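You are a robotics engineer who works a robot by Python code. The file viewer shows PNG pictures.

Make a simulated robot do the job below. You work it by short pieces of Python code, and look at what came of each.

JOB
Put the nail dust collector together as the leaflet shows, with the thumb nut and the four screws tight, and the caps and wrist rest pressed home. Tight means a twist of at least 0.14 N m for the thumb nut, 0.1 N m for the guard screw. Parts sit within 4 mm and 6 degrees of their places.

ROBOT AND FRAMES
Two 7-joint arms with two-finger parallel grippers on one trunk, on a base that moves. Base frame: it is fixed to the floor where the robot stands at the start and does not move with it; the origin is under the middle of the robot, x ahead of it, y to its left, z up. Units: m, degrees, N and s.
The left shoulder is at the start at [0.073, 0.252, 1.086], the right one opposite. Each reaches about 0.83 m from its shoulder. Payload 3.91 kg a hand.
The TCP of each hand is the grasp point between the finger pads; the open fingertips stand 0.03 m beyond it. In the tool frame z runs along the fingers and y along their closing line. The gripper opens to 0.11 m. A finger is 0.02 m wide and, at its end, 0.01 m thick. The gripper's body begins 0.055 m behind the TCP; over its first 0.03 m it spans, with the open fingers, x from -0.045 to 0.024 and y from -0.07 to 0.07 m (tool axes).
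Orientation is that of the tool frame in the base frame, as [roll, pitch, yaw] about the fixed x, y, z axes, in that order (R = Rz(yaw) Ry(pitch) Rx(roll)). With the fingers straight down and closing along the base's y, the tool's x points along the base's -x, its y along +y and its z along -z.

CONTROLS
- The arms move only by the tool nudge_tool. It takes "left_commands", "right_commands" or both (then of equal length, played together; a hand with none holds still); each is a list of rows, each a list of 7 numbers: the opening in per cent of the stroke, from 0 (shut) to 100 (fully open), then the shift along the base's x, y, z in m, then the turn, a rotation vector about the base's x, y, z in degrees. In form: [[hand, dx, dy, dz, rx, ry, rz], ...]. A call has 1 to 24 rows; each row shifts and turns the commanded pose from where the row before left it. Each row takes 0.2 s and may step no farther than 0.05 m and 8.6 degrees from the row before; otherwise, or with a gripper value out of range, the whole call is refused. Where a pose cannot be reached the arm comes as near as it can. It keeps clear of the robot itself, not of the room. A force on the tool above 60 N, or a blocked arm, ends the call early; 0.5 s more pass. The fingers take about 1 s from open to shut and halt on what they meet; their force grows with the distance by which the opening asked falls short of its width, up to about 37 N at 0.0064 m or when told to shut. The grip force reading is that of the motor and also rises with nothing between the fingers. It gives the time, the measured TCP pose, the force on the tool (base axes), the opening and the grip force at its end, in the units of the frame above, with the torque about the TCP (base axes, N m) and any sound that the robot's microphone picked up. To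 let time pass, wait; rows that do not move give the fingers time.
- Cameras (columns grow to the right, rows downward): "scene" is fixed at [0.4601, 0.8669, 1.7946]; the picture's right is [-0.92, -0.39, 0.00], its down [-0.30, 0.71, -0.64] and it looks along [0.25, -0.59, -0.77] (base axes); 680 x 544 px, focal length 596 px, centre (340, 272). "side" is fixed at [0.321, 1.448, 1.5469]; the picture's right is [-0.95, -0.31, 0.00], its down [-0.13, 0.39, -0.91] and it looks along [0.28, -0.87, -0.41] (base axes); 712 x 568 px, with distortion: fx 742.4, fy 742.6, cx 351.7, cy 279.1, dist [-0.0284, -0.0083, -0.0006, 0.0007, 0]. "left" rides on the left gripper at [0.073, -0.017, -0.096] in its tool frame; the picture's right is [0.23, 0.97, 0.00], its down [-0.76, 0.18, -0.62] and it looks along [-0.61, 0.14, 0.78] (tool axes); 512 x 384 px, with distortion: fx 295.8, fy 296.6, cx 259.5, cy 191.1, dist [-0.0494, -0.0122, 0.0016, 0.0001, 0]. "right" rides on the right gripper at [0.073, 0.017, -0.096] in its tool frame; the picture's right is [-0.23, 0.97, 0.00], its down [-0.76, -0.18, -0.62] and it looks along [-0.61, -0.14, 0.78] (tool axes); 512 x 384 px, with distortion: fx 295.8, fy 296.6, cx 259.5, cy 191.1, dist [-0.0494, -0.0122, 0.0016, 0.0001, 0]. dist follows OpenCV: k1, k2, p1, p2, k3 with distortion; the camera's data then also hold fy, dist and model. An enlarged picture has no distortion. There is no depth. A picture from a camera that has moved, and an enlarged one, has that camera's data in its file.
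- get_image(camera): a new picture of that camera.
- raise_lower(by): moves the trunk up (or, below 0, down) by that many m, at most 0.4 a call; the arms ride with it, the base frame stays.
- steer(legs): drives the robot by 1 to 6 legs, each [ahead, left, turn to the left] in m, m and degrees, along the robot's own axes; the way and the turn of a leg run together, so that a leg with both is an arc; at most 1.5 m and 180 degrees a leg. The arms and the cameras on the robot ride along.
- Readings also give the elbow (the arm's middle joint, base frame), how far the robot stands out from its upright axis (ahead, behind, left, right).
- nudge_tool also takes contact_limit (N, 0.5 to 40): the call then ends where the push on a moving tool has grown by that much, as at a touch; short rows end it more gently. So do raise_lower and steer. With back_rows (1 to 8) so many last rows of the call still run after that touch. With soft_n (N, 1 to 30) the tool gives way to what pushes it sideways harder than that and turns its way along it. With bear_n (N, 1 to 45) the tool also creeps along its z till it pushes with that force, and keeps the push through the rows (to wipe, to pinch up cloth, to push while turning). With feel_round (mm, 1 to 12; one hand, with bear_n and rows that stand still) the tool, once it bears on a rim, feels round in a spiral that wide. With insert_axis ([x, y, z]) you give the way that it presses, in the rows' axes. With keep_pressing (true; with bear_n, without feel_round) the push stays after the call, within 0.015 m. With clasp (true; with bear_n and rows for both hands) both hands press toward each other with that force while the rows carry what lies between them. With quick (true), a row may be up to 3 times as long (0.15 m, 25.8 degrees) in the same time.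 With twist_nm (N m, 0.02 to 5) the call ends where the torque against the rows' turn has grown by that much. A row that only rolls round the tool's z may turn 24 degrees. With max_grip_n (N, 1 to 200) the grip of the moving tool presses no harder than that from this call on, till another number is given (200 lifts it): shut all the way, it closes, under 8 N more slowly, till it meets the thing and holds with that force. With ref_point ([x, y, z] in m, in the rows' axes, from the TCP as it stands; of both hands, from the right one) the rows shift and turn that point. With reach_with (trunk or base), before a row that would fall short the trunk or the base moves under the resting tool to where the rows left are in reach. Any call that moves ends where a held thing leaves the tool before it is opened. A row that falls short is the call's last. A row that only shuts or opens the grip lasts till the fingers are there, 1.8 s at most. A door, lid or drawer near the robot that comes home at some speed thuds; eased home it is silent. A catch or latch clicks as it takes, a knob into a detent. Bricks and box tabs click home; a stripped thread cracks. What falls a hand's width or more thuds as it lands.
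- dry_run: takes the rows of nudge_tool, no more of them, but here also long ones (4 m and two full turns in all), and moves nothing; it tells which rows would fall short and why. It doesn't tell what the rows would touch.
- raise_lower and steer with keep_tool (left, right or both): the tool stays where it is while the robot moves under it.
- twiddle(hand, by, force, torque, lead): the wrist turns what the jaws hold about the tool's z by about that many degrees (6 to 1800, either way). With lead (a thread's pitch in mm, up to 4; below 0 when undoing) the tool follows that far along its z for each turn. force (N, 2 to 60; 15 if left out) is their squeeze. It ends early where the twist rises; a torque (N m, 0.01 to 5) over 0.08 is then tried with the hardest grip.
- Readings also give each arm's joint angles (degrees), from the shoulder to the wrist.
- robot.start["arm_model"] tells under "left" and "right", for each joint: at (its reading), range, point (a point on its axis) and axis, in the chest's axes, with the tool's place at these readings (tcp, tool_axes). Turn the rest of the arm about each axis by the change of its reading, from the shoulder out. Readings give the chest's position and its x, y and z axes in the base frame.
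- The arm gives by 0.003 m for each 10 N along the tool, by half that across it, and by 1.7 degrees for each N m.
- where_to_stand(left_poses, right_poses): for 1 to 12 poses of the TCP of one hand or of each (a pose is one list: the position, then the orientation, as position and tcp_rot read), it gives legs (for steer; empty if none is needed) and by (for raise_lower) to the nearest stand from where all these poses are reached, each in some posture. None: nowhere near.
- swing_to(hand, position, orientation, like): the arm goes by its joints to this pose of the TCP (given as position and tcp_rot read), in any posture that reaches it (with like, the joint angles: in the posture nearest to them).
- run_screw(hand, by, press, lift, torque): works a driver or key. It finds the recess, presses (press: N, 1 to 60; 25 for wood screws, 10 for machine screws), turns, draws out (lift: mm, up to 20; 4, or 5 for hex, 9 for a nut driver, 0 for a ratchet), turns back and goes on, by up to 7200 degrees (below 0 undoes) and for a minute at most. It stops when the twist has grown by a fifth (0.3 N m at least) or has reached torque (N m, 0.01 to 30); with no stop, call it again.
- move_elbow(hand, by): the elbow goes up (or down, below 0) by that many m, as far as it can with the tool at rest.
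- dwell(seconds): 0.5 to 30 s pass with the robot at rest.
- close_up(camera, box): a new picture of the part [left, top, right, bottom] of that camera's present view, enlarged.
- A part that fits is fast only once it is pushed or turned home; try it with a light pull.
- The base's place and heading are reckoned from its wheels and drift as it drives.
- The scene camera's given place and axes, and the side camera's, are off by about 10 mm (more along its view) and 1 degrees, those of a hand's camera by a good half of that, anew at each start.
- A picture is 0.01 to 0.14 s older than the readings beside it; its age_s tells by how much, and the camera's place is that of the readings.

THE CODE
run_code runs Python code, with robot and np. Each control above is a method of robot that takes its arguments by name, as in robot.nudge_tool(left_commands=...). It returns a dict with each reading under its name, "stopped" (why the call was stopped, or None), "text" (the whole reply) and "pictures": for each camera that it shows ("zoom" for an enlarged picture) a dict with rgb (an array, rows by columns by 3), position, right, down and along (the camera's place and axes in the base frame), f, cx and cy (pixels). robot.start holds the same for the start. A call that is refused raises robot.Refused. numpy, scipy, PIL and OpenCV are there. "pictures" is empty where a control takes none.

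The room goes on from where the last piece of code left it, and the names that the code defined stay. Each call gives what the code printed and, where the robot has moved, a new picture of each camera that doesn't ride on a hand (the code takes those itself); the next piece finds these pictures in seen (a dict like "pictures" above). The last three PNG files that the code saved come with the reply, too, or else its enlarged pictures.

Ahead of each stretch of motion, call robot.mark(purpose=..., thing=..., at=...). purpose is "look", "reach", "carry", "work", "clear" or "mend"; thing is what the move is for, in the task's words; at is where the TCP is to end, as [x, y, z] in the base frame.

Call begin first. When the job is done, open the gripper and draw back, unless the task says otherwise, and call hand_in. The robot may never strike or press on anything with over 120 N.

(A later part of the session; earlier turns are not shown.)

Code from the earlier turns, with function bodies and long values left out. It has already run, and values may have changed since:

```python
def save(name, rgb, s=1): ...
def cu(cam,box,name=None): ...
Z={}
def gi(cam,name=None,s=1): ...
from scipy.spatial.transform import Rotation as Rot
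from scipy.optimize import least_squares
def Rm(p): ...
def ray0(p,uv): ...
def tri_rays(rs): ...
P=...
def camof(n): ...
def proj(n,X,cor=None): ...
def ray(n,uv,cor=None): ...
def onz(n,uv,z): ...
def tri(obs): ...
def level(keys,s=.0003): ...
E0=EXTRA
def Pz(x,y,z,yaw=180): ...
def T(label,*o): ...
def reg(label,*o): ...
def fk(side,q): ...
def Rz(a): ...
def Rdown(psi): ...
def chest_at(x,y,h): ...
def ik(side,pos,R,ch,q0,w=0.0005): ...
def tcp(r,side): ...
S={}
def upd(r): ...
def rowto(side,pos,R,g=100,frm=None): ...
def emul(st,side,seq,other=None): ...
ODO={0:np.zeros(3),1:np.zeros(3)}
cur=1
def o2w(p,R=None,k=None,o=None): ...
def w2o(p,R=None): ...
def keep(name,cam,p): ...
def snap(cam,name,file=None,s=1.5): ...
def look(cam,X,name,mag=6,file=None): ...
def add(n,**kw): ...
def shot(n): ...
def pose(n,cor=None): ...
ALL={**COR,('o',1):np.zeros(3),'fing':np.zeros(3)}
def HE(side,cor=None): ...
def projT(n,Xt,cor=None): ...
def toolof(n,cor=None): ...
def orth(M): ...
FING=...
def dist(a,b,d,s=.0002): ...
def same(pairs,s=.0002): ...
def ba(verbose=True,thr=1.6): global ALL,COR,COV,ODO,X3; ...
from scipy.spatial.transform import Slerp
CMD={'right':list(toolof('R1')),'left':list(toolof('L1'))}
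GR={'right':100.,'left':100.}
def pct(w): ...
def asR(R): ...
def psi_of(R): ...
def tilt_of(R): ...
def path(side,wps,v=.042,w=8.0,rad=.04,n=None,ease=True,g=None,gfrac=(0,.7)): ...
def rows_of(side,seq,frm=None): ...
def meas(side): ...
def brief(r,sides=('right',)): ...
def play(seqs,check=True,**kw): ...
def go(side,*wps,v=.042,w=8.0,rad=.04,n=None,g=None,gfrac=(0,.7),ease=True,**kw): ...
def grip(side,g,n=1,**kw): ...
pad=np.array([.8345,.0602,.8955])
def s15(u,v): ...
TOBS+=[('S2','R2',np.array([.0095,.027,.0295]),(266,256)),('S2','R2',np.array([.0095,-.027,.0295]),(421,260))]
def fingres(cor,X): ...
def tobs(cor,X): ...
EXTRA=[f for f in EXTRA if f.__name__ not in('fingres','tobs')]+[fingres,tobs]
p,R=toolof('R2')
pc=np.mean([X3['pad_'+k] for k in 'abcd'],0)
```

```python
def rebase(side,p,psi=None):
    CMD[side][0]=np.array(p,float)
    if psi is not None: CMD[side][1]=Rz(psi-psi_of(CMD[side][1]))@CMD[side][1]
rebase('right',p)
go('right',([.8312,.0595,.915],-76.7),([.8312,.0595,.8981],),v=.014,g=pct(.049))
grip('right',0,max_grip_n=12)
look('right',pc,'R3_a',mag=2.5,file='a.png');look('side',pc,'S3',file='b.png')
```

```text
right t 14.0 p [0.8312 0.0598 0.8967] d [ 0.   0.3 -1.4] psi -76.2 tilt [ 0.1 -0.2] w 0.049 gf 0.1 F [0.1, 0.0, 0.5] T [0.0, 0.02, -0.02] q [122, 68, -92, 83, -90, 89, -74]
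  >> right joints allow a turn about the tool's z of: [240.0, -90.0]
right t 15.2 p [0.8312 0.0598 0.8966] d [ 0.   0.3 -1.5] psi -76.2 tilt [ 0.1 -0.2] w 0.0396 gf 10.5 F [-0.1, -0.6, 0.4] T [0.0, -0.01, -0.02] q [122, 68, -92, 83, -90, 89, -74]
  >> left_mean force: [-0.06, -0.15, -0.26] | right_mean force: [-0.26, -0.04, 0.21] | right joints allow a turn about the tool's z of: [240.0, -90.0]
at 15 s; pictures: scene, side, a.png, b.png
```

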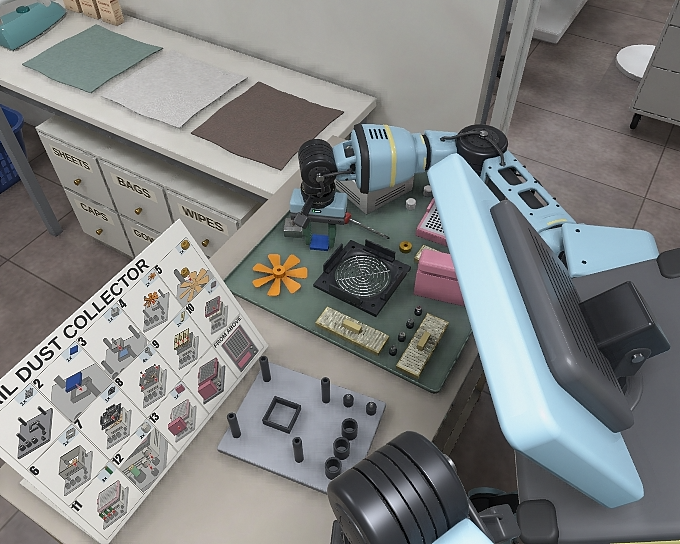

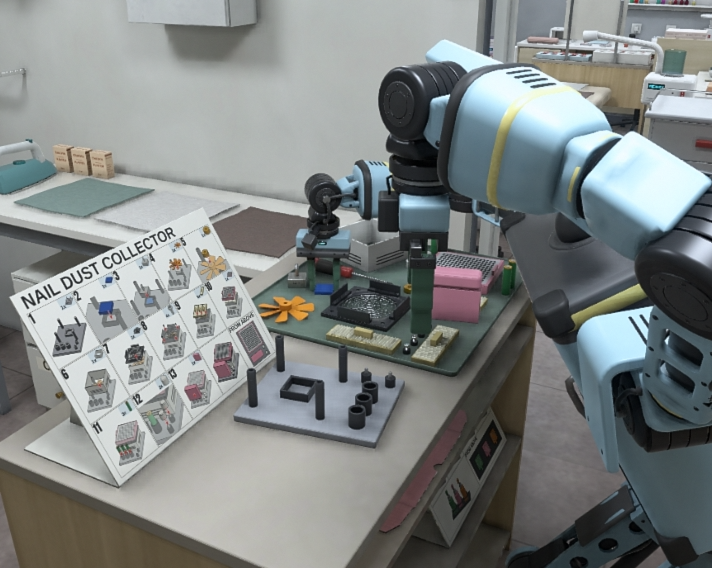

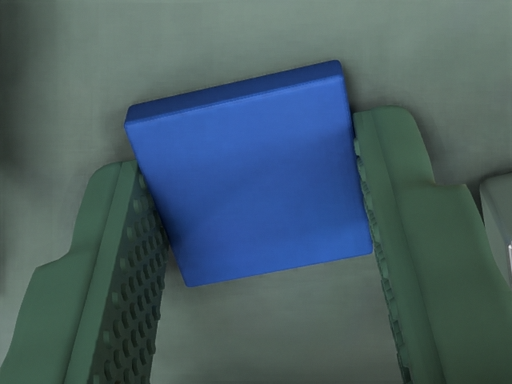

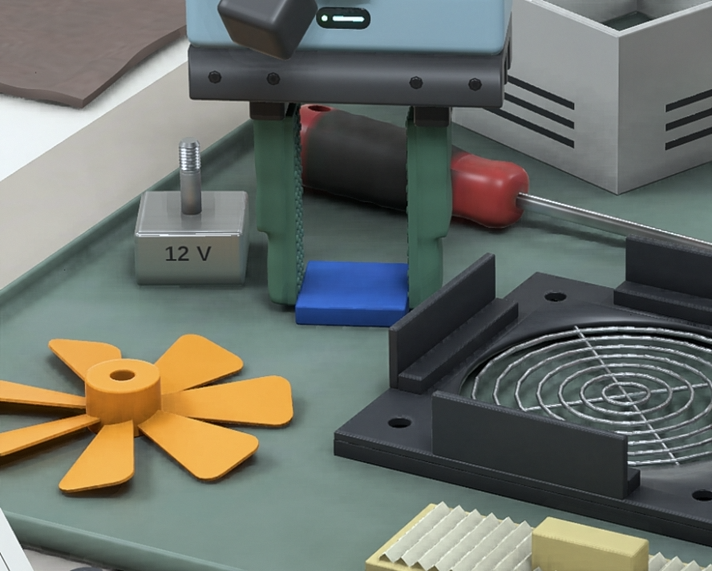

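```python
def rayT(n,uv):
    p=Z[n]; R,t=HE(camof(n)); d=R@np.array([(uv[0]-p['cx'])/p['f'],(uv[1]-p['cy'])/p['f'],1.]); return t,d/np.linalg.norm(d)
def onzT(n,uv,z):
    o,d=rayT(n,uv); return o+d*(z-o[2])/d[2]
def fitrect(n,uvs,a,b=None,z0=.025):
    b=b or a
    c=np.array([onzT(n,uv,z0) for uv in uvs]); sg=np.sign(c[:,:2]-c[:,:2].mean(0))
    def f(x):
        X=np.c_[sg*[a/2,b/2],np.zeros(4)]@Rz(x[3]).T+x[:3]; return (projT(n,X)-uvs).ravel()
    s=least_squares(f,[0,0,z0,0],x_scale=[.001,.001,.001,1]); print('in tool',(s.x[:3]*1e3).round(2),'rot',s.x[3].round(2),'res',s.fun.round(1)); return s.x
hp=fitrect('R3_a',[(186,289),(374,254),(342,72),(123,124)],.0398)
pk=np.mean([X3['pk_'+k] for k in 'abcd'],0)
robot.mark(purpose='carry',thing='blue pad',at=w2o(pk+[0,0,.031]).tolist())
go('right',([.8312,.0595,.99],),([pk[0],pk[1],1.01],0.3),([pk[0],pk[1],pk[2]+.03+.014],),rad=.05)
snap('right','R4','a.png');look('right',pk,'R4_a',mag=2.5,file='b.png');look('side',pk+[0,0,.01],'S4',file='c.png')
```

```text
in tool [-0.27  0.06 24.92] rot -0.38 res [ 0.8 -0.6  0.3 -1.   0.8  1.7 -1.7 -0.4]
right t 18.8 p [0.727  0.4678 0.9347] d [-1.1  0.1  0.1] psi 0.3 tilt [0.2 0.1] w 0.0394 gf 10.4 F [0.0, -0.4, 0.8] T [0.01, 0.0, 0.0] q [126, 23, -90, 91, -85, 91, -97]
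  >> right joints allow a turn about the tool's z of: [270.0, -70.0]
at 19 s; pictures: scene, side, a.png, b.png, c.png
```

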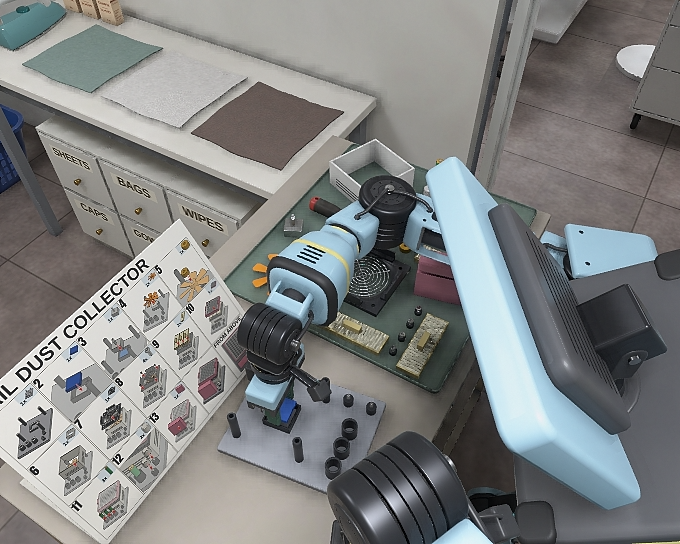

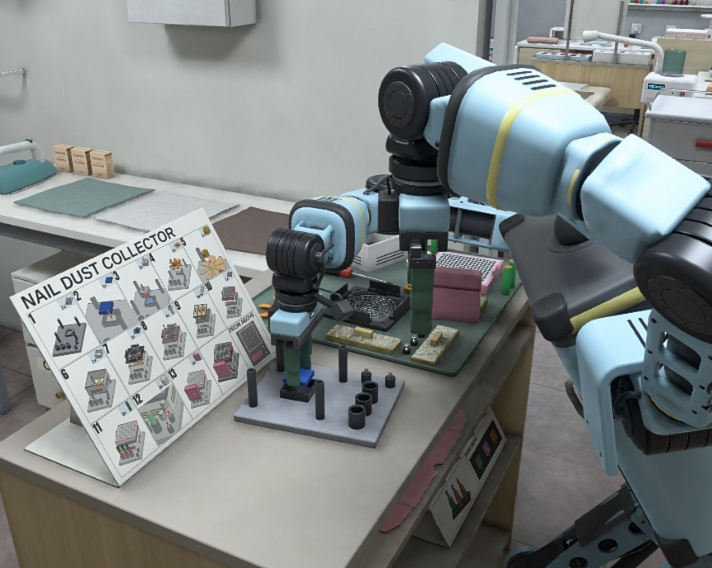

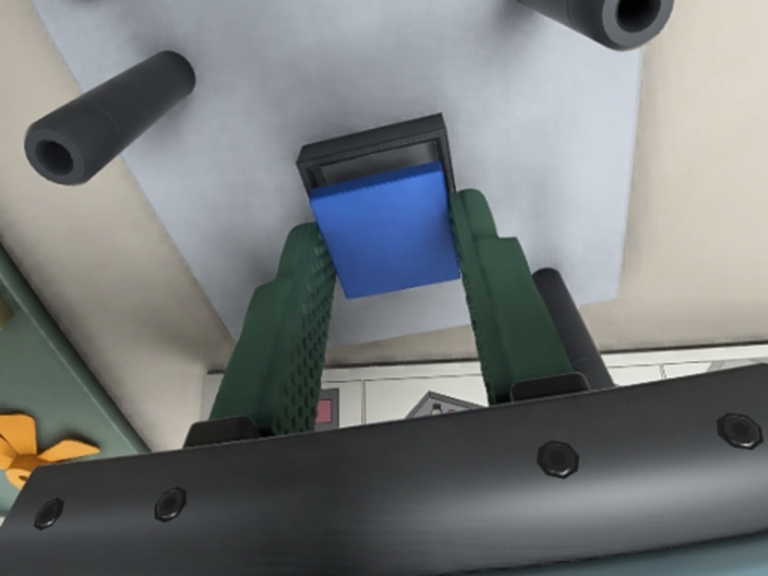

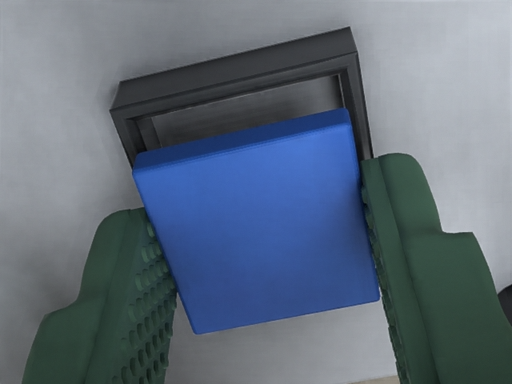

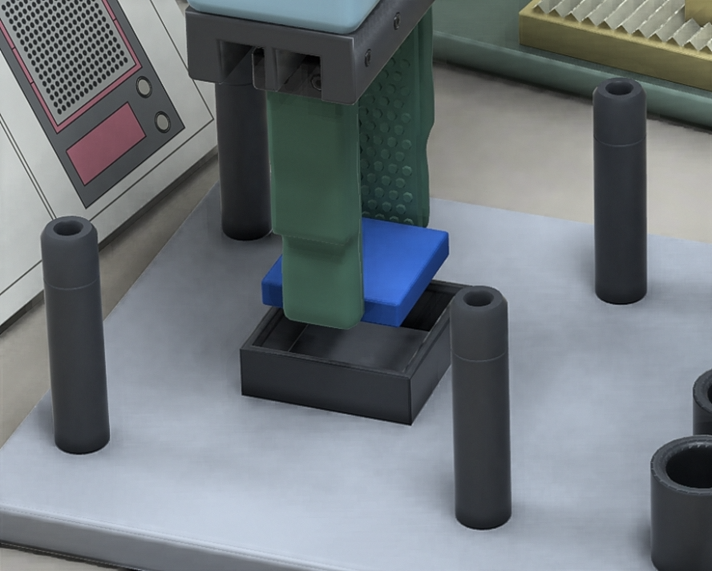

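```python
add('R4',postB=s15(54,156)); add('R4_a',pk_b=(110,110),pk_c=(357,52))
add('S4',pk_d=(240,348),pk_c=(411,376),postB=(619,88),postC=(68,228),postD=(478,298))
hp=fitrect('R4_a',[(194,335),(381,300),(350,121),(132,173)],.0398)
HOBS=[]
def hobs(cor,X):
    r=[]
    for n,hn,Xt,uv in HOBS:
        p,R=toolof(hn,cor); r+=list((proj(n,p+R@Xt,cor)-uv)/1.5)
    return r
EXTRA+=[hobs]
for sx,sy,uv in[(-1,1,(262,281)),(1,1,(398,305)),(1,-1,(449,232))]:
    HOBS.append(('S4','R4',Rz(hp[3])@[sx*.0199,sy*.0199,0]+hp[:3],uv))
print(np.round(hobs(ALL,X3),1)*1.5)
ba(False,2.5)
p,R=toolof('R4'); print(p,psi_of(R),tilt_of(R),CMD['right'][0], np.round(hobs(ALL,X3),1)*1.5)
pk=np.mean([X3['pk_'+k] for k in 'abcd'],0); print(pk,p+R@hp[:3],[X3['pk_'+k] for k in 'abcd'],[X3['post'+k] for k in 'ABCD'])
```

```text
in tool [-0.79  0.01 25.74] rot -0.36 res [ 1.4 -0.1  0.2 -0.1 -0.   1.4 -1.3 -1.3]
[-3.6   6.6  -2.1   6.45 -2.4   5.7 ]
scene [0.8  0.58 1.1 ] [  2.1  -5.7 -19.9] sd [0.08 0.1  0.1 ] [2.2 1.7 1.8]
side [0.13 0.   0.16] [ 2.6 -7.7  5.1] sd [0.06 0.11 0.08] [2.8 1.5 2.3]
left [ 0.07 -0.11  0.46] [-4.9 -0.  -1.7] sd [0.13 0.12 0.09] [0.4 0.4 0.6]
right [-0.53  0.16  0.22] [-0.  -3.8  2.7] sd [0.12 0.11 0.08] [0.3 0.4 0.4]
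('o', 1) [6.9 6. ] 0.51
fing [0.068  0.6855 0.1138]
tube2 [0.6106 0.4891 0.9028] [('sc_base', (0.7, 2.6))]
gc [0.7126 0.1166 0.8721] [('sd_1', (2.7, -0.1))]
cost 122.72951952867912 535 201
[0.7273 0.4691 0.9352] 0.2949804259059938 [0.2368 0.0332] [0.7281 0.4677 0.9346] [-1.2   0.6   0.3   0.15 -0.45 -0.45]
[0.7286 0.4682 0.8897] [0.7282 0.4691 0.9094] [array([0.7534, 0.4435, 0.8893]), array([0.7042, 0.4435, 0.8897]), array([0.7036, 0.4927, 0.89  ]), array([0.7531, 0.4931, 0.8897])] [array([0.7866, 0.4103, 0.9403]), array([0.6714, 0.4101, 0.9403]), array([0.7863, 0.5255, 0.9402]), array([0.6711, 0.525 , 0.9403])]
at 19 s; pictures: none, as the robot has not moved
```

```python
rebase('right',p,psi_of(R))
t=p+[.0005,-.0011,0]
go('right',([t[0],t[1],.927],0.0),([t[0],t[1],.9200],),v=.004,rad=.002,contact_limit=3)
look('side',pk+[0,0,.01],'S5',file='a.png');look('right',pk,'R5_a',mag=2.5,file='b.png')
```

```text
right t 20.1 p [0.7281 0.4681 0.9201] d [0.3 0.2 0.1] psi 0.3 tilt [0.2 0.1] w 0.0394 gf 10.5 F [-0.2, 0.5, 1.7] T [-0.03, 0.02, -0.01] q [125, 23, -91, 91, -86, 90, -97]
  >> right joints allow a turn about the tool's z of: [270.0, -70.0]
at 20 s; pictures: scene, side, a.png, b.png
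```

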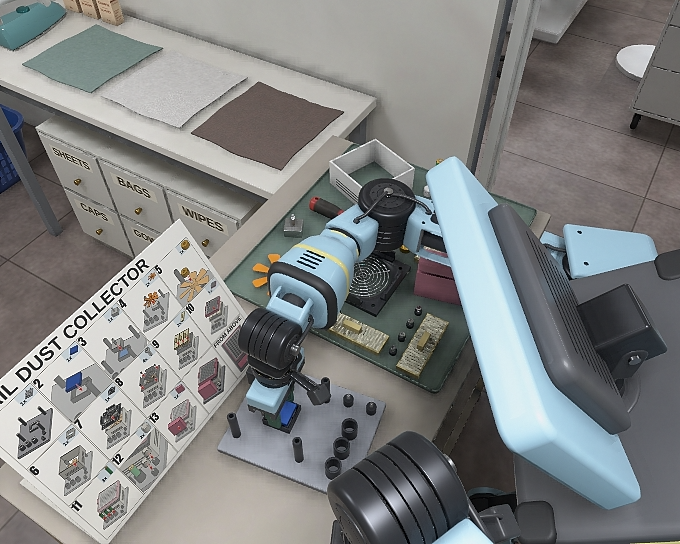

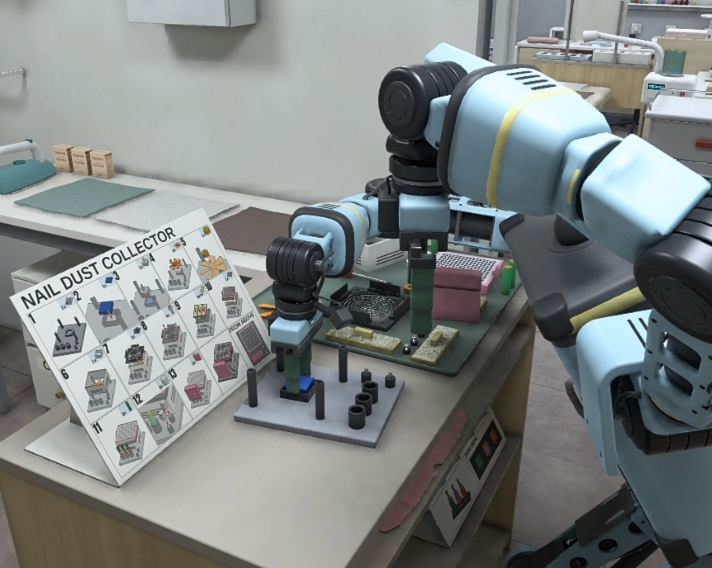

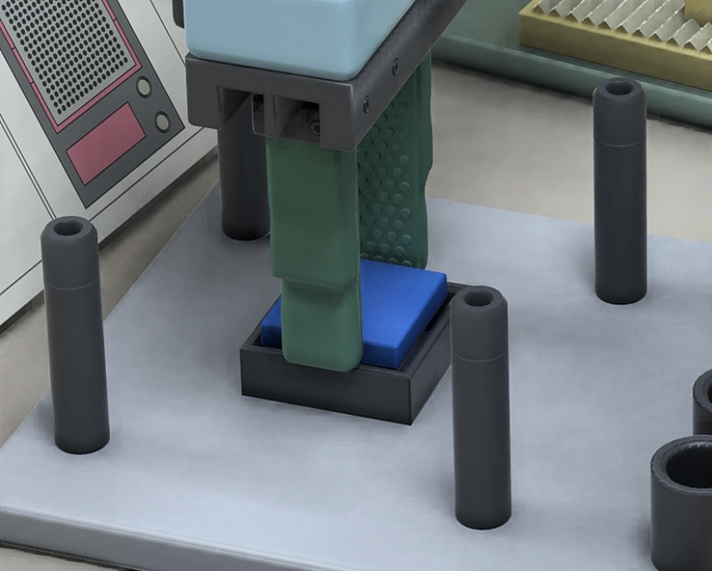

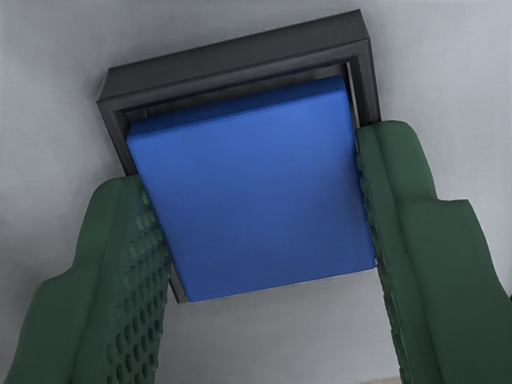

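```python
robot.mark(purpose='clear',thing='blue pad',at=w2o([t[0],t[1],.96]).tolist())
grip('right',pct(.05))
go('right',([t[0],t[1],.965],),v=.025,g=pct(.054))
look('side',pk+[0,0,.01],'S5',file='a.png');look('right',pk,'R5_a',mag=3,file='b.png')
```

```text
right t 20.7 p [0.728  0.4681 0.9199] d [ 0.2  0.2 -0.1] psi 0.3 tilt [0.2 0.1] w 0.0504 gf 0.1 F [0.0, -0.4, 0.7] T [-0.05, 0.01, 0.03] q [125, 23, -91, 91, -86, 90, -97]
  >> left_mean force: [0.0, 0.24, -0.03] | right_mean force: [0.1, -0.32, 0.13] | right joints allow a turn about the tool's z of: [270.0, -70.0]
right t 21.8 p [0.7284 0.4677 0.964 ] d [ 0.6 -0.2 -1. ] psi 0.3 tilt [0.2 0.1] w 0.054 gf 0.0 F [1.3, -0.2, -0.5] T [-0.01, 0.01, 0.0] q [128, 23, -88, 90, -83, 94, -98]
  >> right joints allow a turn about the tool's z of: [270.0, -70.0]
at 22 s; pictures: scene, side, a.png, b.png
```

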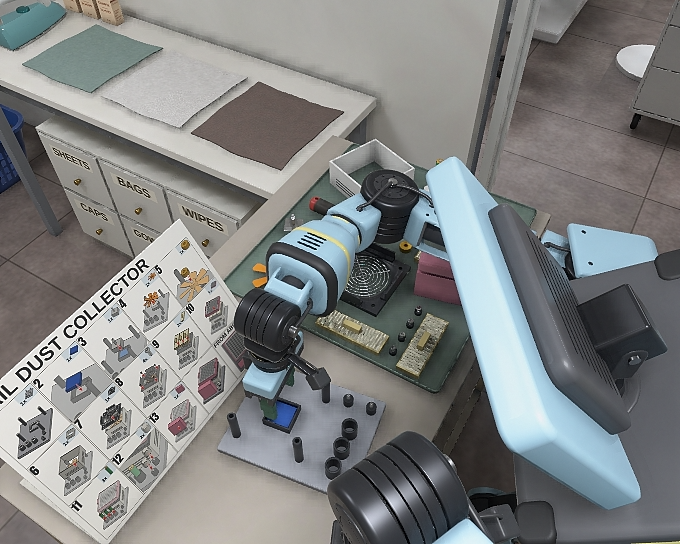

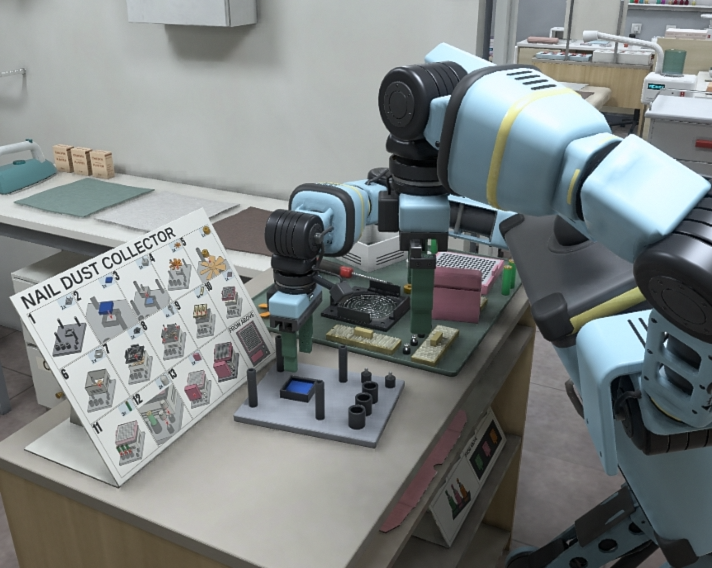

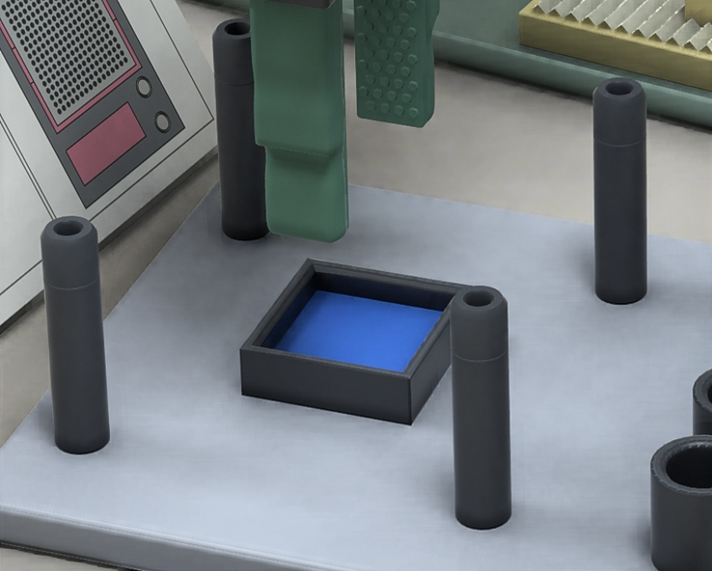

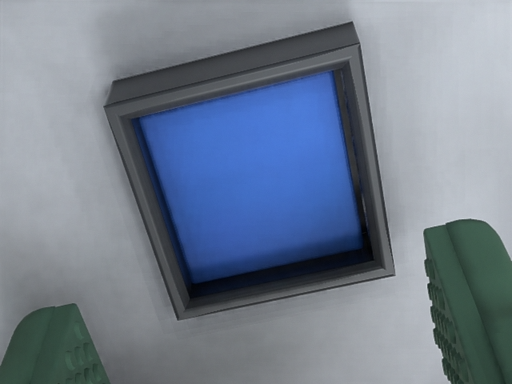

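```python
add('R5_a',pk_b=(104,107),pk_c=(360,43),pk_d=(395,275),pk_a=(177,320))
add('a1',mot_a=(216,211),mot_b=(322,214),mot_c=(314,288),mot_d=(204,285));add('a2',mot_a=(227,254),mot_b=(332,254),mot_c=(327,297),mot_d=(219,297))
add('R2',mot_d=s15(621,183),mot_a=s15(619,270)); add('R1_d',mot_b=(84,292),mot_c=(148,279),mot_d=(207,328))
for k in 'abcd': print(tri(P['mot_'+k]))
print(X3['motortip'],tri([('a1',313,327),('a2',327,348)]))
mc=np.mean([tri(P['mot_'+k])[0] for k in 'abcd'],0); 
e=tri(P['mot_a'])[0]-tri(P['mot_b'])[0]+tri(P['mot_d'])[0]-tri(P['mot_c'])[0]; my=np.degrees(np.arctan2(e[1],e[0])); print(mc,my)
mt=X3['motortip']
robot.mark(purpose='reach',thing='motor',at=w2o([mt[0],mt[1],.905]).tolist())
go('right',([t[0],t[1],1.01],),([mt[0],mt[1],1.0],my-90),([mt[0],mt[1],.94],),rad=.05)
snap('right','R6');look('right',mt-[0,0,.02],'R6_a',mag=2.5,file='a.png');look('side',mt-[0,0,.01],'S6',file='b.png')
```

```text
(array([0.9256, 0.0343, 0.8858]), [0.0004105296667180092, 0.0001713977312477602, 0.00031369777701370857])
(array([0.8884, 0.0215, 0.8853]), [0.00022319000267358733, 0.00020844961322804656, 0.0004131307324789537])
(array([0.8756, 0.0589, 0.8862]), [0.0007473865518549243, 0.0005875582968006734, 0.0006285743714639813])
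(array([0.9138, 0.0706, 0.8855]), [0.0004265826982507699, 0.00010471445748908599, 0.00034825720628342614, 0.00017345109149348909])
[0.9015 0.0454 0.9138] (array([0.877 , 0.0576, 0.8642]), [5.6458269331573015e-05, 5.645826933158752e-05])
[0.9008 0.0463 0.8857] 17.995445194429124
right t 25.2 p [0.9016 0.045  0.9386] d [ 0.1 -0.4 -1.4] psi -71.7 tilt [-0.1 -0. ] w 0.054 gf 0.0 F [0.1, -0.3, 0.1] T [0.01, 0.01, 0.01] q [126, 56, -91, 56, -90, 95, -92]
  >> right joints allow a turn about the tool's z of: [260.0, -80.0]
at 25 s; pictures: scene, side, a.png, b.png
```

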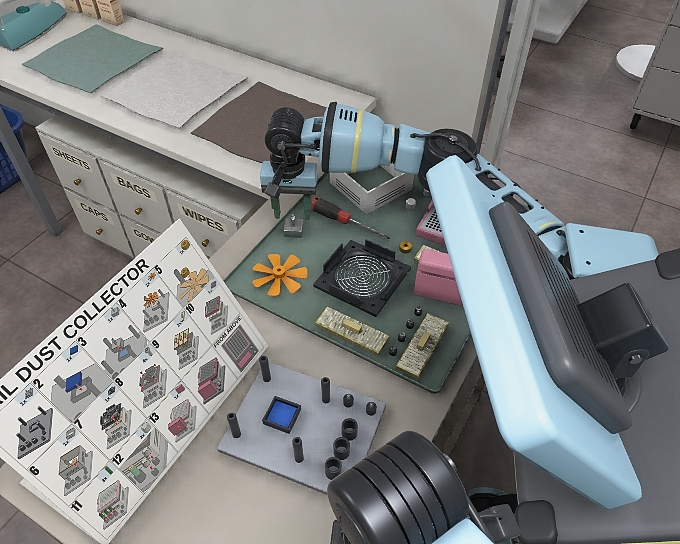

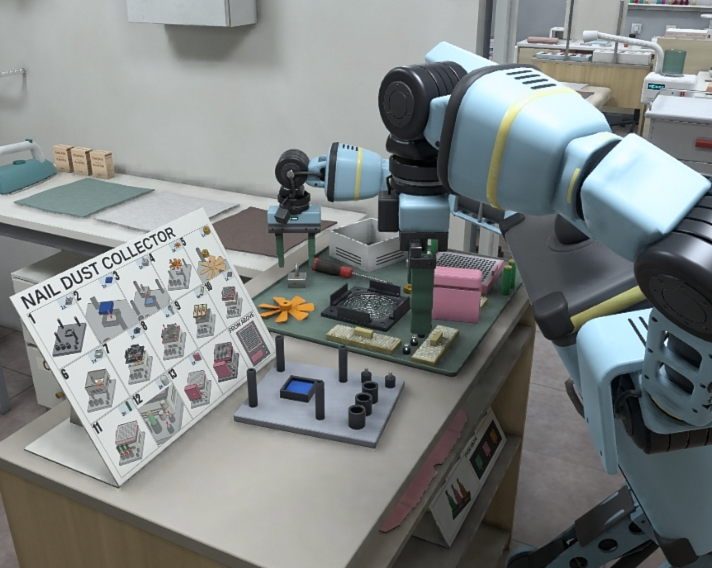

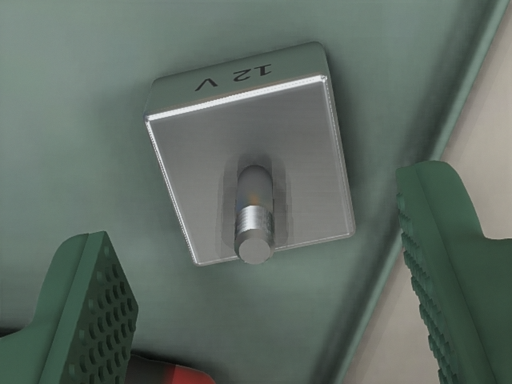

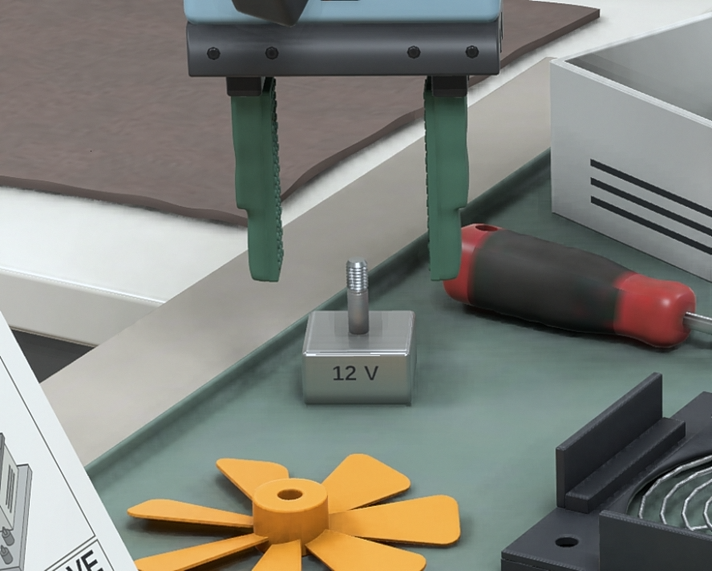

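```python
hm=fitrect('R6_a',[(193,267),(357,236),(329,77),(142,120)],.0398,z0=.054)
p,R=toolof('R6'); print(p,p+R@hm[:3],psi_of(R))
rebase('right',p); c=p+R@hm[:3]
assert np.linalg.norm(c[:2]-mt[:2])<.003 and abs(c[2]-.8857)<.003
zt=.5*(c[2]+.8857)-.011+.03
go('right',([c[0],c[1],zt+.012],psi_of(CMD['right'][1])-hm[3]),([c[0],c[1],zt],),v=.016,g=pct(.049))
grip('right',0,max_grip_n=18)
robot.mark(purpose='carry',thing='motor',at=w2o(pk+[0,0,.033]).tolist())
go('right',([c[0],c[1],.99],),([pk[0],pk[1],1.01],0.1),([pk[0],pk[1],pk[2]+.03+.010+.008],),rad=.05)
snap('right','R7');look('right',pk+[0,0,.015],'R7_a',mag=2.5,file='a.png');look('side',pk+[0,0,.01],'S7',file='b.png')
```

```text
in tool [-0.87 -0.72 56.97] rot 0.17 res [ 2.1  2.  -1.7  1.6 -1.3 -1.1  1.1 -2. ]
[0.902  0.0441 0.94  ] [0.9015 0.0429 0.883 ] -71.7140337340597
right t 26.8 p [0.9019 0.0451 0.9024] d [ 0.4  2.2 -1. ] psi -72.0 tilt [-0.1 -0.1] w 0.0504 gf 0.0 F [-0.4, 0.3, 0.0] T [-0.05, -0.02, -0.01] q [124, 56, -94, 58, -88, 90, -92]
  >> right joints allow a turn about the tool's z of: [260.0, -80.0]
right t 27.6 p [0.902  0.0451 0.9024] d [ 0.5  2.2 -1. ] psi -72.0 tilt [-0.1 -0. ] w 0.0397 gf 18.1 F [0.1, 0.4, 0.3] T [0.04, 0.02, 0.01] q [124, 56, -94, 58, -88, 90, -92]
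  >> left_mean force: [-0.01, 0.03, 0.25] | right_mean force: [-0.11, -0.15, 0.0] | right joints allow a turn about the tool's z of: [260.0, -80.0]
right t 31.4 p [0.7289 0.4697 0.9377] d [0.3 1.5 0. ] psi 0.2 tilt [ 0.  -0.2] w 0.0397 gf 18.4 F [-0.1, 0.7, -2.1] T [-0.01, -0.03, 0.0] q [126, 22, -90, 90, -85, 92, -98]
  >> right joints allow a turn about the tool's z of: [270.0, -70.0]
at 31 s; pictures: scene, side, a.png, b.png
```

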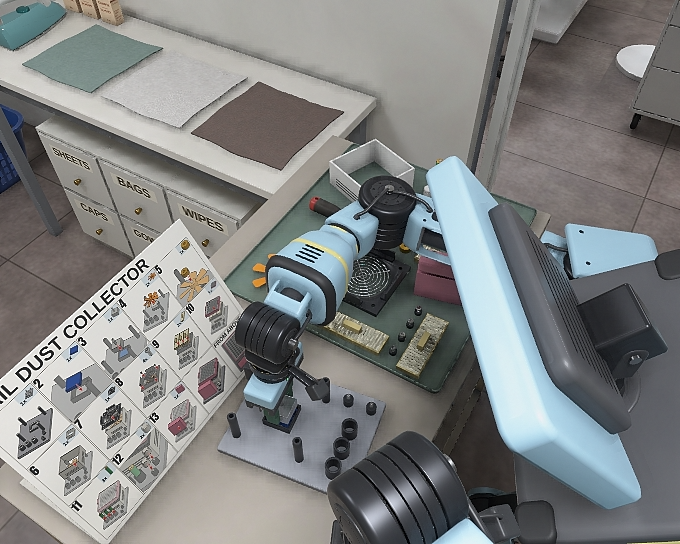

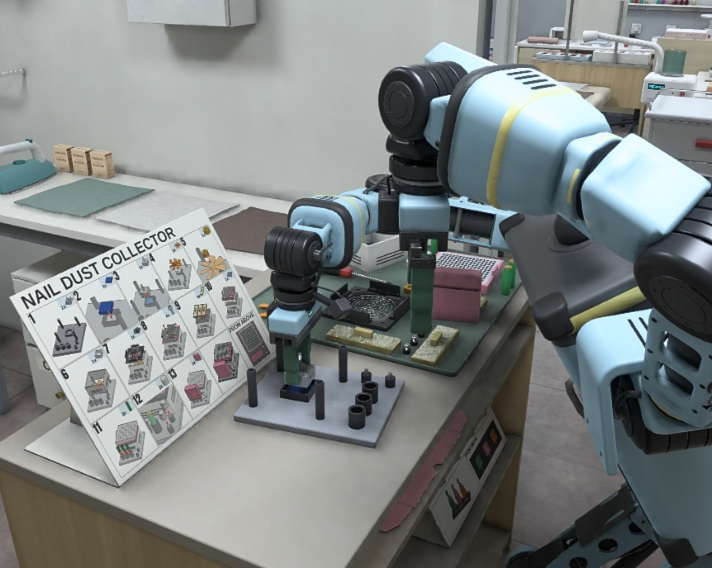

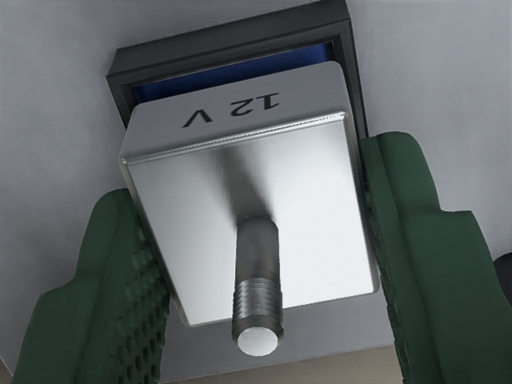

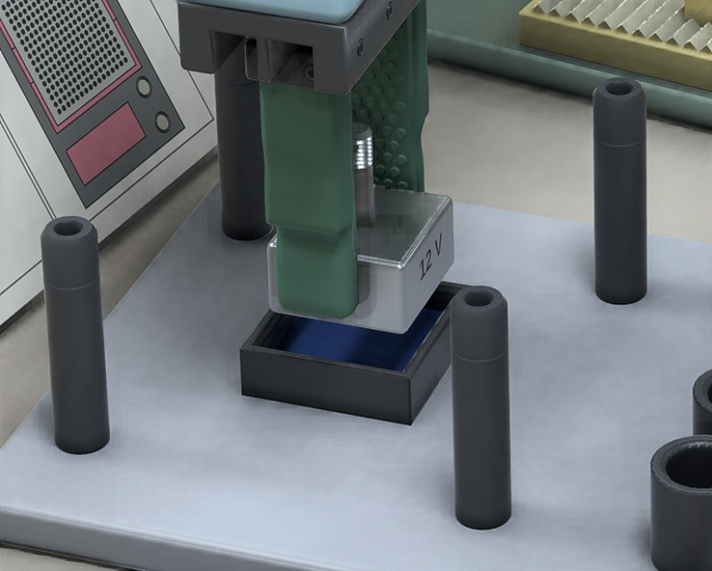

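```python
hm=fitrect('R7_a',[(184,329),(382,292),(352,108),(119,158)],.0393,z0=.017)
print('tip',onzT('R7_a',(257,341),hm[2]-.028))
def pnp(n_list,extra=None,show=True):
    # refine only the pose noise of this shot, from known points
    for n in n_list: pose(n)
    s=Z[n_list[0]]['_s']; obs=[(n,k,(u,v)) for k in P if k in X3 for n,u,v in P[k] if n in n_list]
    def f(x):
        cor={**ALL,s:x}; r=[(proj(n,X3[k],cor)-uv)/1.0 for n,k,uv in obs]+[x[:3]/np.radians(.12),x[3:]/.0007]
        if extra:
            p,R=toolof(n_list[0],cor); r+=[(proj(n,p+R@Xt,cor)-uv)/1.5 for n,Xt,uv in extra]
        return np.concatenate(r)
    o=least_squares(f,np.zeros(6),x_scale=.001,loss='soft_l1',f_scale=2); ALL[s]=o.x
    p,R=toolof(n_list[0])
    if show: print('res',o.fun.round(1),'\ntool',p,'psi %.2f'%psi_of(R),tilt_of(R).round(2),'vs cmd',((p-CMD[camof(n_list[0])][0])*1e3).round(1))
    return p,R
add('R7_a',pk_b=(106,77),pk_c=(349,21))
ex=[('S7',Rz(hm[3])@[sx*.0195,sy*.0195,dz]+hm[:3],uv) for sx,sy,dz,uv in[(1,1,0,(402,266)),(1,-1,0,(452,198)),(1,1,.021,(402,335))]]
p,R=pnp(['R7_a'],ex); print(p+R@hm[:3],pk)
```

```text
in tool [ 2.34  0.28 17.24] rot 0.25 res [ 1.8 -0.8 -0.5  1.7 -0.4 -0.2 -0.6 -0.6]
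tip [ 0.0013 -0.0004 -0.0108]
res [-0.1 -1.3  0.1  0.5  0.3  0.2  0.4 -0.3  0.6  0.3 -0.3  1.7  0.3 -0.8  1.2  0.1] 
tool [0.7283 0.4698 0.9389] psi 0.33 [ 0.04 -0.18] vs cmd [-0.3  1.7  1.2]
[0.726  0.4701 0.9216] [0.7286 0.4682 0.8897]
at 31 s; pictures: none, as the robot has not moved
```

```python
rebase('right',p)
t=p+[.0022,-.0018,0]
go('right',([t[0],t[1],.932],psi_of(CMD['right'][1])+.2),([t[0],t[1],.9185],),v=.004,rad=.002,contact_limit=4)
look('side',pk+[0,0,.01],'S7',file='a.png');look('right',pk+[0,0,.005],'R7_b',mag=2.5,file='b.png')
```

```text
right t 33.0 p [0.7316 0.4677 0.9246] d [0. 0. 0.] psi 0.2 tilt [ 0.  -0.2] w 0.0397 gf 18.3 F [-0.6, 0.6, -2.7] T [-0.01, 0.0, 0.02] q [125, 23, -91, 90, -86, 91, -98]
  >> right joints allow a turn about the tool's z of: [270.0, -70.0] | stopped in row 6 (right hand): the force on the tool changed by as much as was asked; the commanded pose now lies on the row's line, as far along as the tool got
at 33 s; pictures: scene, side, a.png, b.png
```

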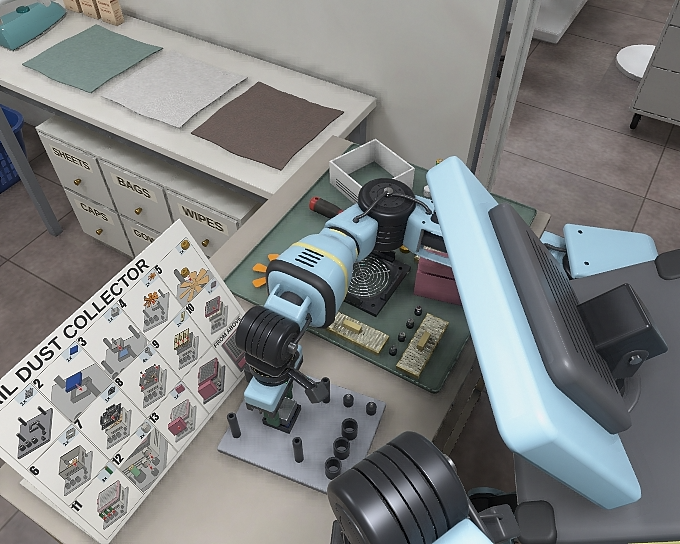

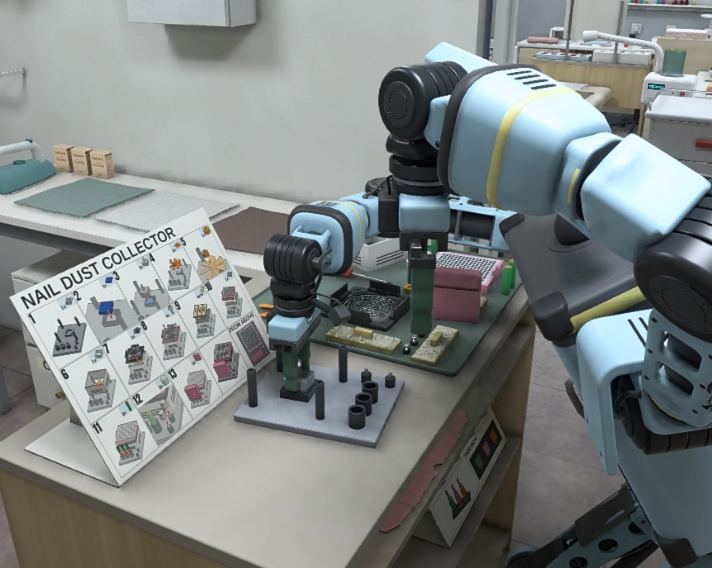

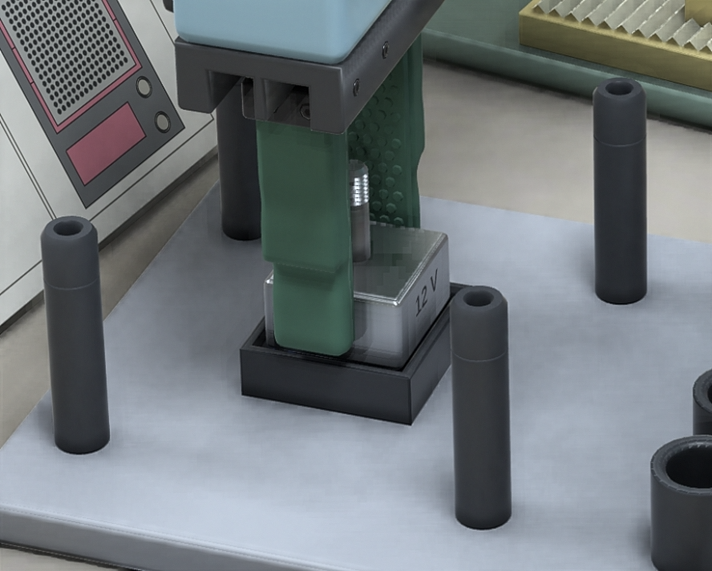

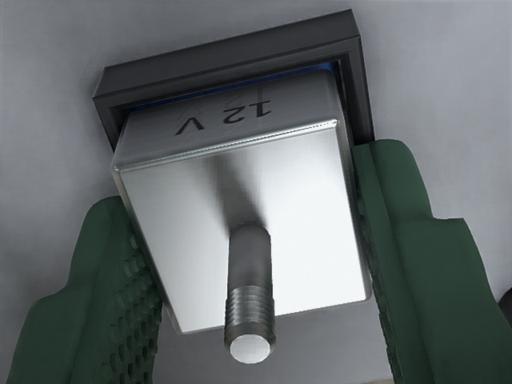

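```python
add('R7_b',pk_b=(93,98),pk_c=(359,35))
hm=fitrect('R7_b',[(177,336),(373,299),(343,116),(111,165)],.0393,z0=.017)
ex=[('S7',Rz(hm[3])@[sx*.0195,sy*.0195,dz]+hm[:3],uv) for sx,sy,dz,uv in[(1,1,0,(398,303)),(1,-1,0,(448,234)),(-1,1,0,(264,281))]]
p,R=pnp(['R7_b'],ex); print(p+R@hm[:3],pk)
look('scene',pk,'C7',file='a.png')
```

```text
in tool [ 2.08  0.11 17.75] rot 0.21 res [ 1.  -1.  -0.3  1.6 -0.3 -0.5 -0.3 -0. ]
res [ 0.   0.1  0.8  0.   0.5  0.  -0.  -1.5  0.5  1.4 -0.9  1.4 -0.4 -0.7 -0.8  0.5] 
tool [0.7308 0.4675 0.9259] psi 0.27 [ 0.01 -0.12] vs cmd [-0.8 -0.2  1.3]
[0.7287 0.4676 0.9081] [0.7286 0.4682 0.8897]
Traceback (most recent call last):
  File "code42", line 6, in <module>
    look('scene',pk,'C7',file='a.png')
    ~~~~^^^^^^^^^^^^^^^^^^^^^^^^^^^^^^
  File "code25", line 26, in look
    u,v=proj(ref,X); w,h=W/mag,H/mag
        ~~~~^^^^^^^
  File "code11", line 11, in proj
    p=Z[n]; R,t=pose(n,cor); Y=(np.asarray(X,float)-t)@R
                ~~~~^^^^^^^
  File "code28", line 21, in pose
    if p['_s'] in cor:
       ~^^^^^^
KeyError: '_s'
at 33 s; pictures: none, as the robot has not moved
```

```python
for n in Z:
    if '_R' in Z[n] and '_s' not in Z[n]: Z[n]['_s']=shot(n)
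rebase('right',p)
t=p+[-.0001,.0005,0]
go('right',([t[0],t[1],.9245],),([t[0],t[1],.919],),v=.002,rad=.001,contact_limit=5)
look('side',pk+[0,0,.01],'S7',file='a.png');look('right',pk+[0,0,.005],'R7_c',mag=2.5,file='b.png')
```

```text
right t 35.0 p [0.7308 0.4675 0.9205] d [0. 0. 0.] psi 0.2 tilt [ 0.  -0.2] w 0.0397 gf 17.9 F [-0.2, 0.1, 0.0] T [-0.01, -0.01, 0.02] q [125, 23, -91, 90, -86, 91, -98]
  >> right joints allow a turn about the tool's z of: [270.0, -70.0] | stopped in row 5 (right hand): the force on the tool changed by as much as was asked; the commanded pose now lies on the row's line, as far along as the tool got
at 35 s; pictures: scene, side, a.png, b.png
```

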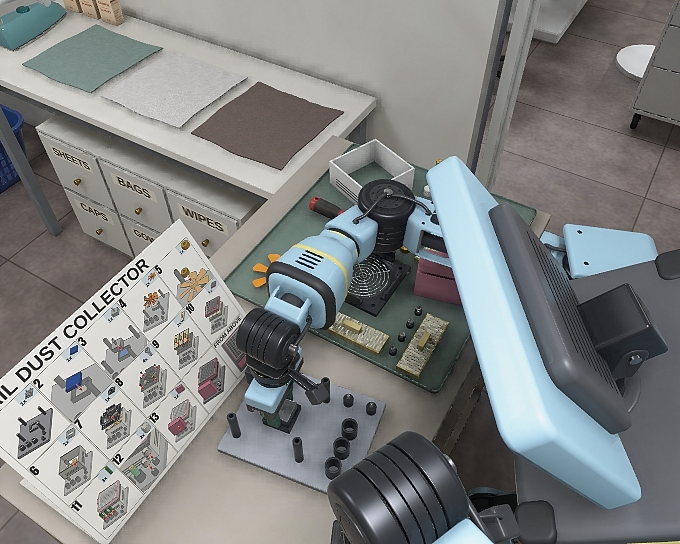

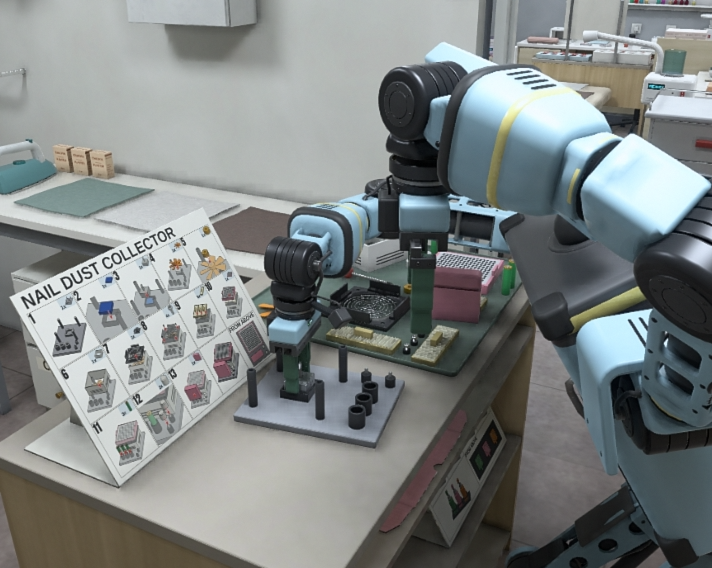

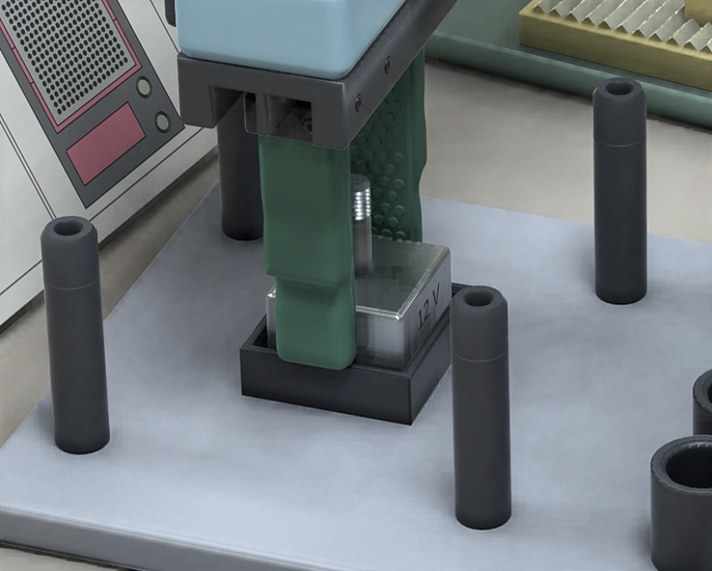

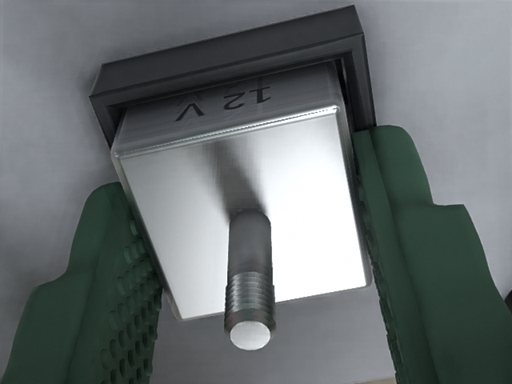

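```python
robot.mark(purpose='clear',thing='motor',at=w2o([t[0],t[1],1.0]).tolist())
grip('right',pct(.05))
fh=X3['fanhole']; print(fh)
robot.mark(purpose='reach',thing='fan',at=w2o(fh+[0,0,.025]).tolist())
go('right',([t[0],t[1],1.015],),([fh[0],fh[1],1.0],-50),([fh[0],fh[1],.935],),rad=.04,g=pct(.038),gfrac=(.3,.8))
snap('right','R8');look('right',fh,'R8_a',mag=1.9,file='a.png');look('side',fh,'S8',file='b.png');look('side',pk+[0,0,.02],'S8m',file='c.png');look('scene',pk+[0,0,.02],'C8m');look('scene',fh,'C8')
```

```text
right t 35.5 p [0.7308 0.4675 0.9204] d [ 0.   0.  -0.1] psi 0.2 tilt [ 0.  -0.2] w 0.0494 gf 0.1 F [0.2, 0.4, -0.3] T [-0.02, 0.01, 0.0] q [125, 23, -91, 90, -87, 91, -98]
  >> left_mean force: [0.21, -0.05, -0.02] | right_mean force: [0.08, -0.23, 0.09] | right joints allow a turn about the tool's z of: [270.0, -70.0]
[0.8755 0.1749 0.8823]
right t 38.5 p [0.8747 0.1742 0.9355] d [-0.9 -0.6  0.5] psi -49.6 tilt [ 0.2 -0.1] w 0.0377 gf 0.0 F [0.0, 0.7, 0.4] T [0.03, -0.02, 0.02] q [125, 51, -90, 74, -89, 94, -92]
  >> right joints allow a turn about the tool's z of: [260.0, -80.0]
at 39 s; pictures: scene, side, a.png, b.png, c.png
```

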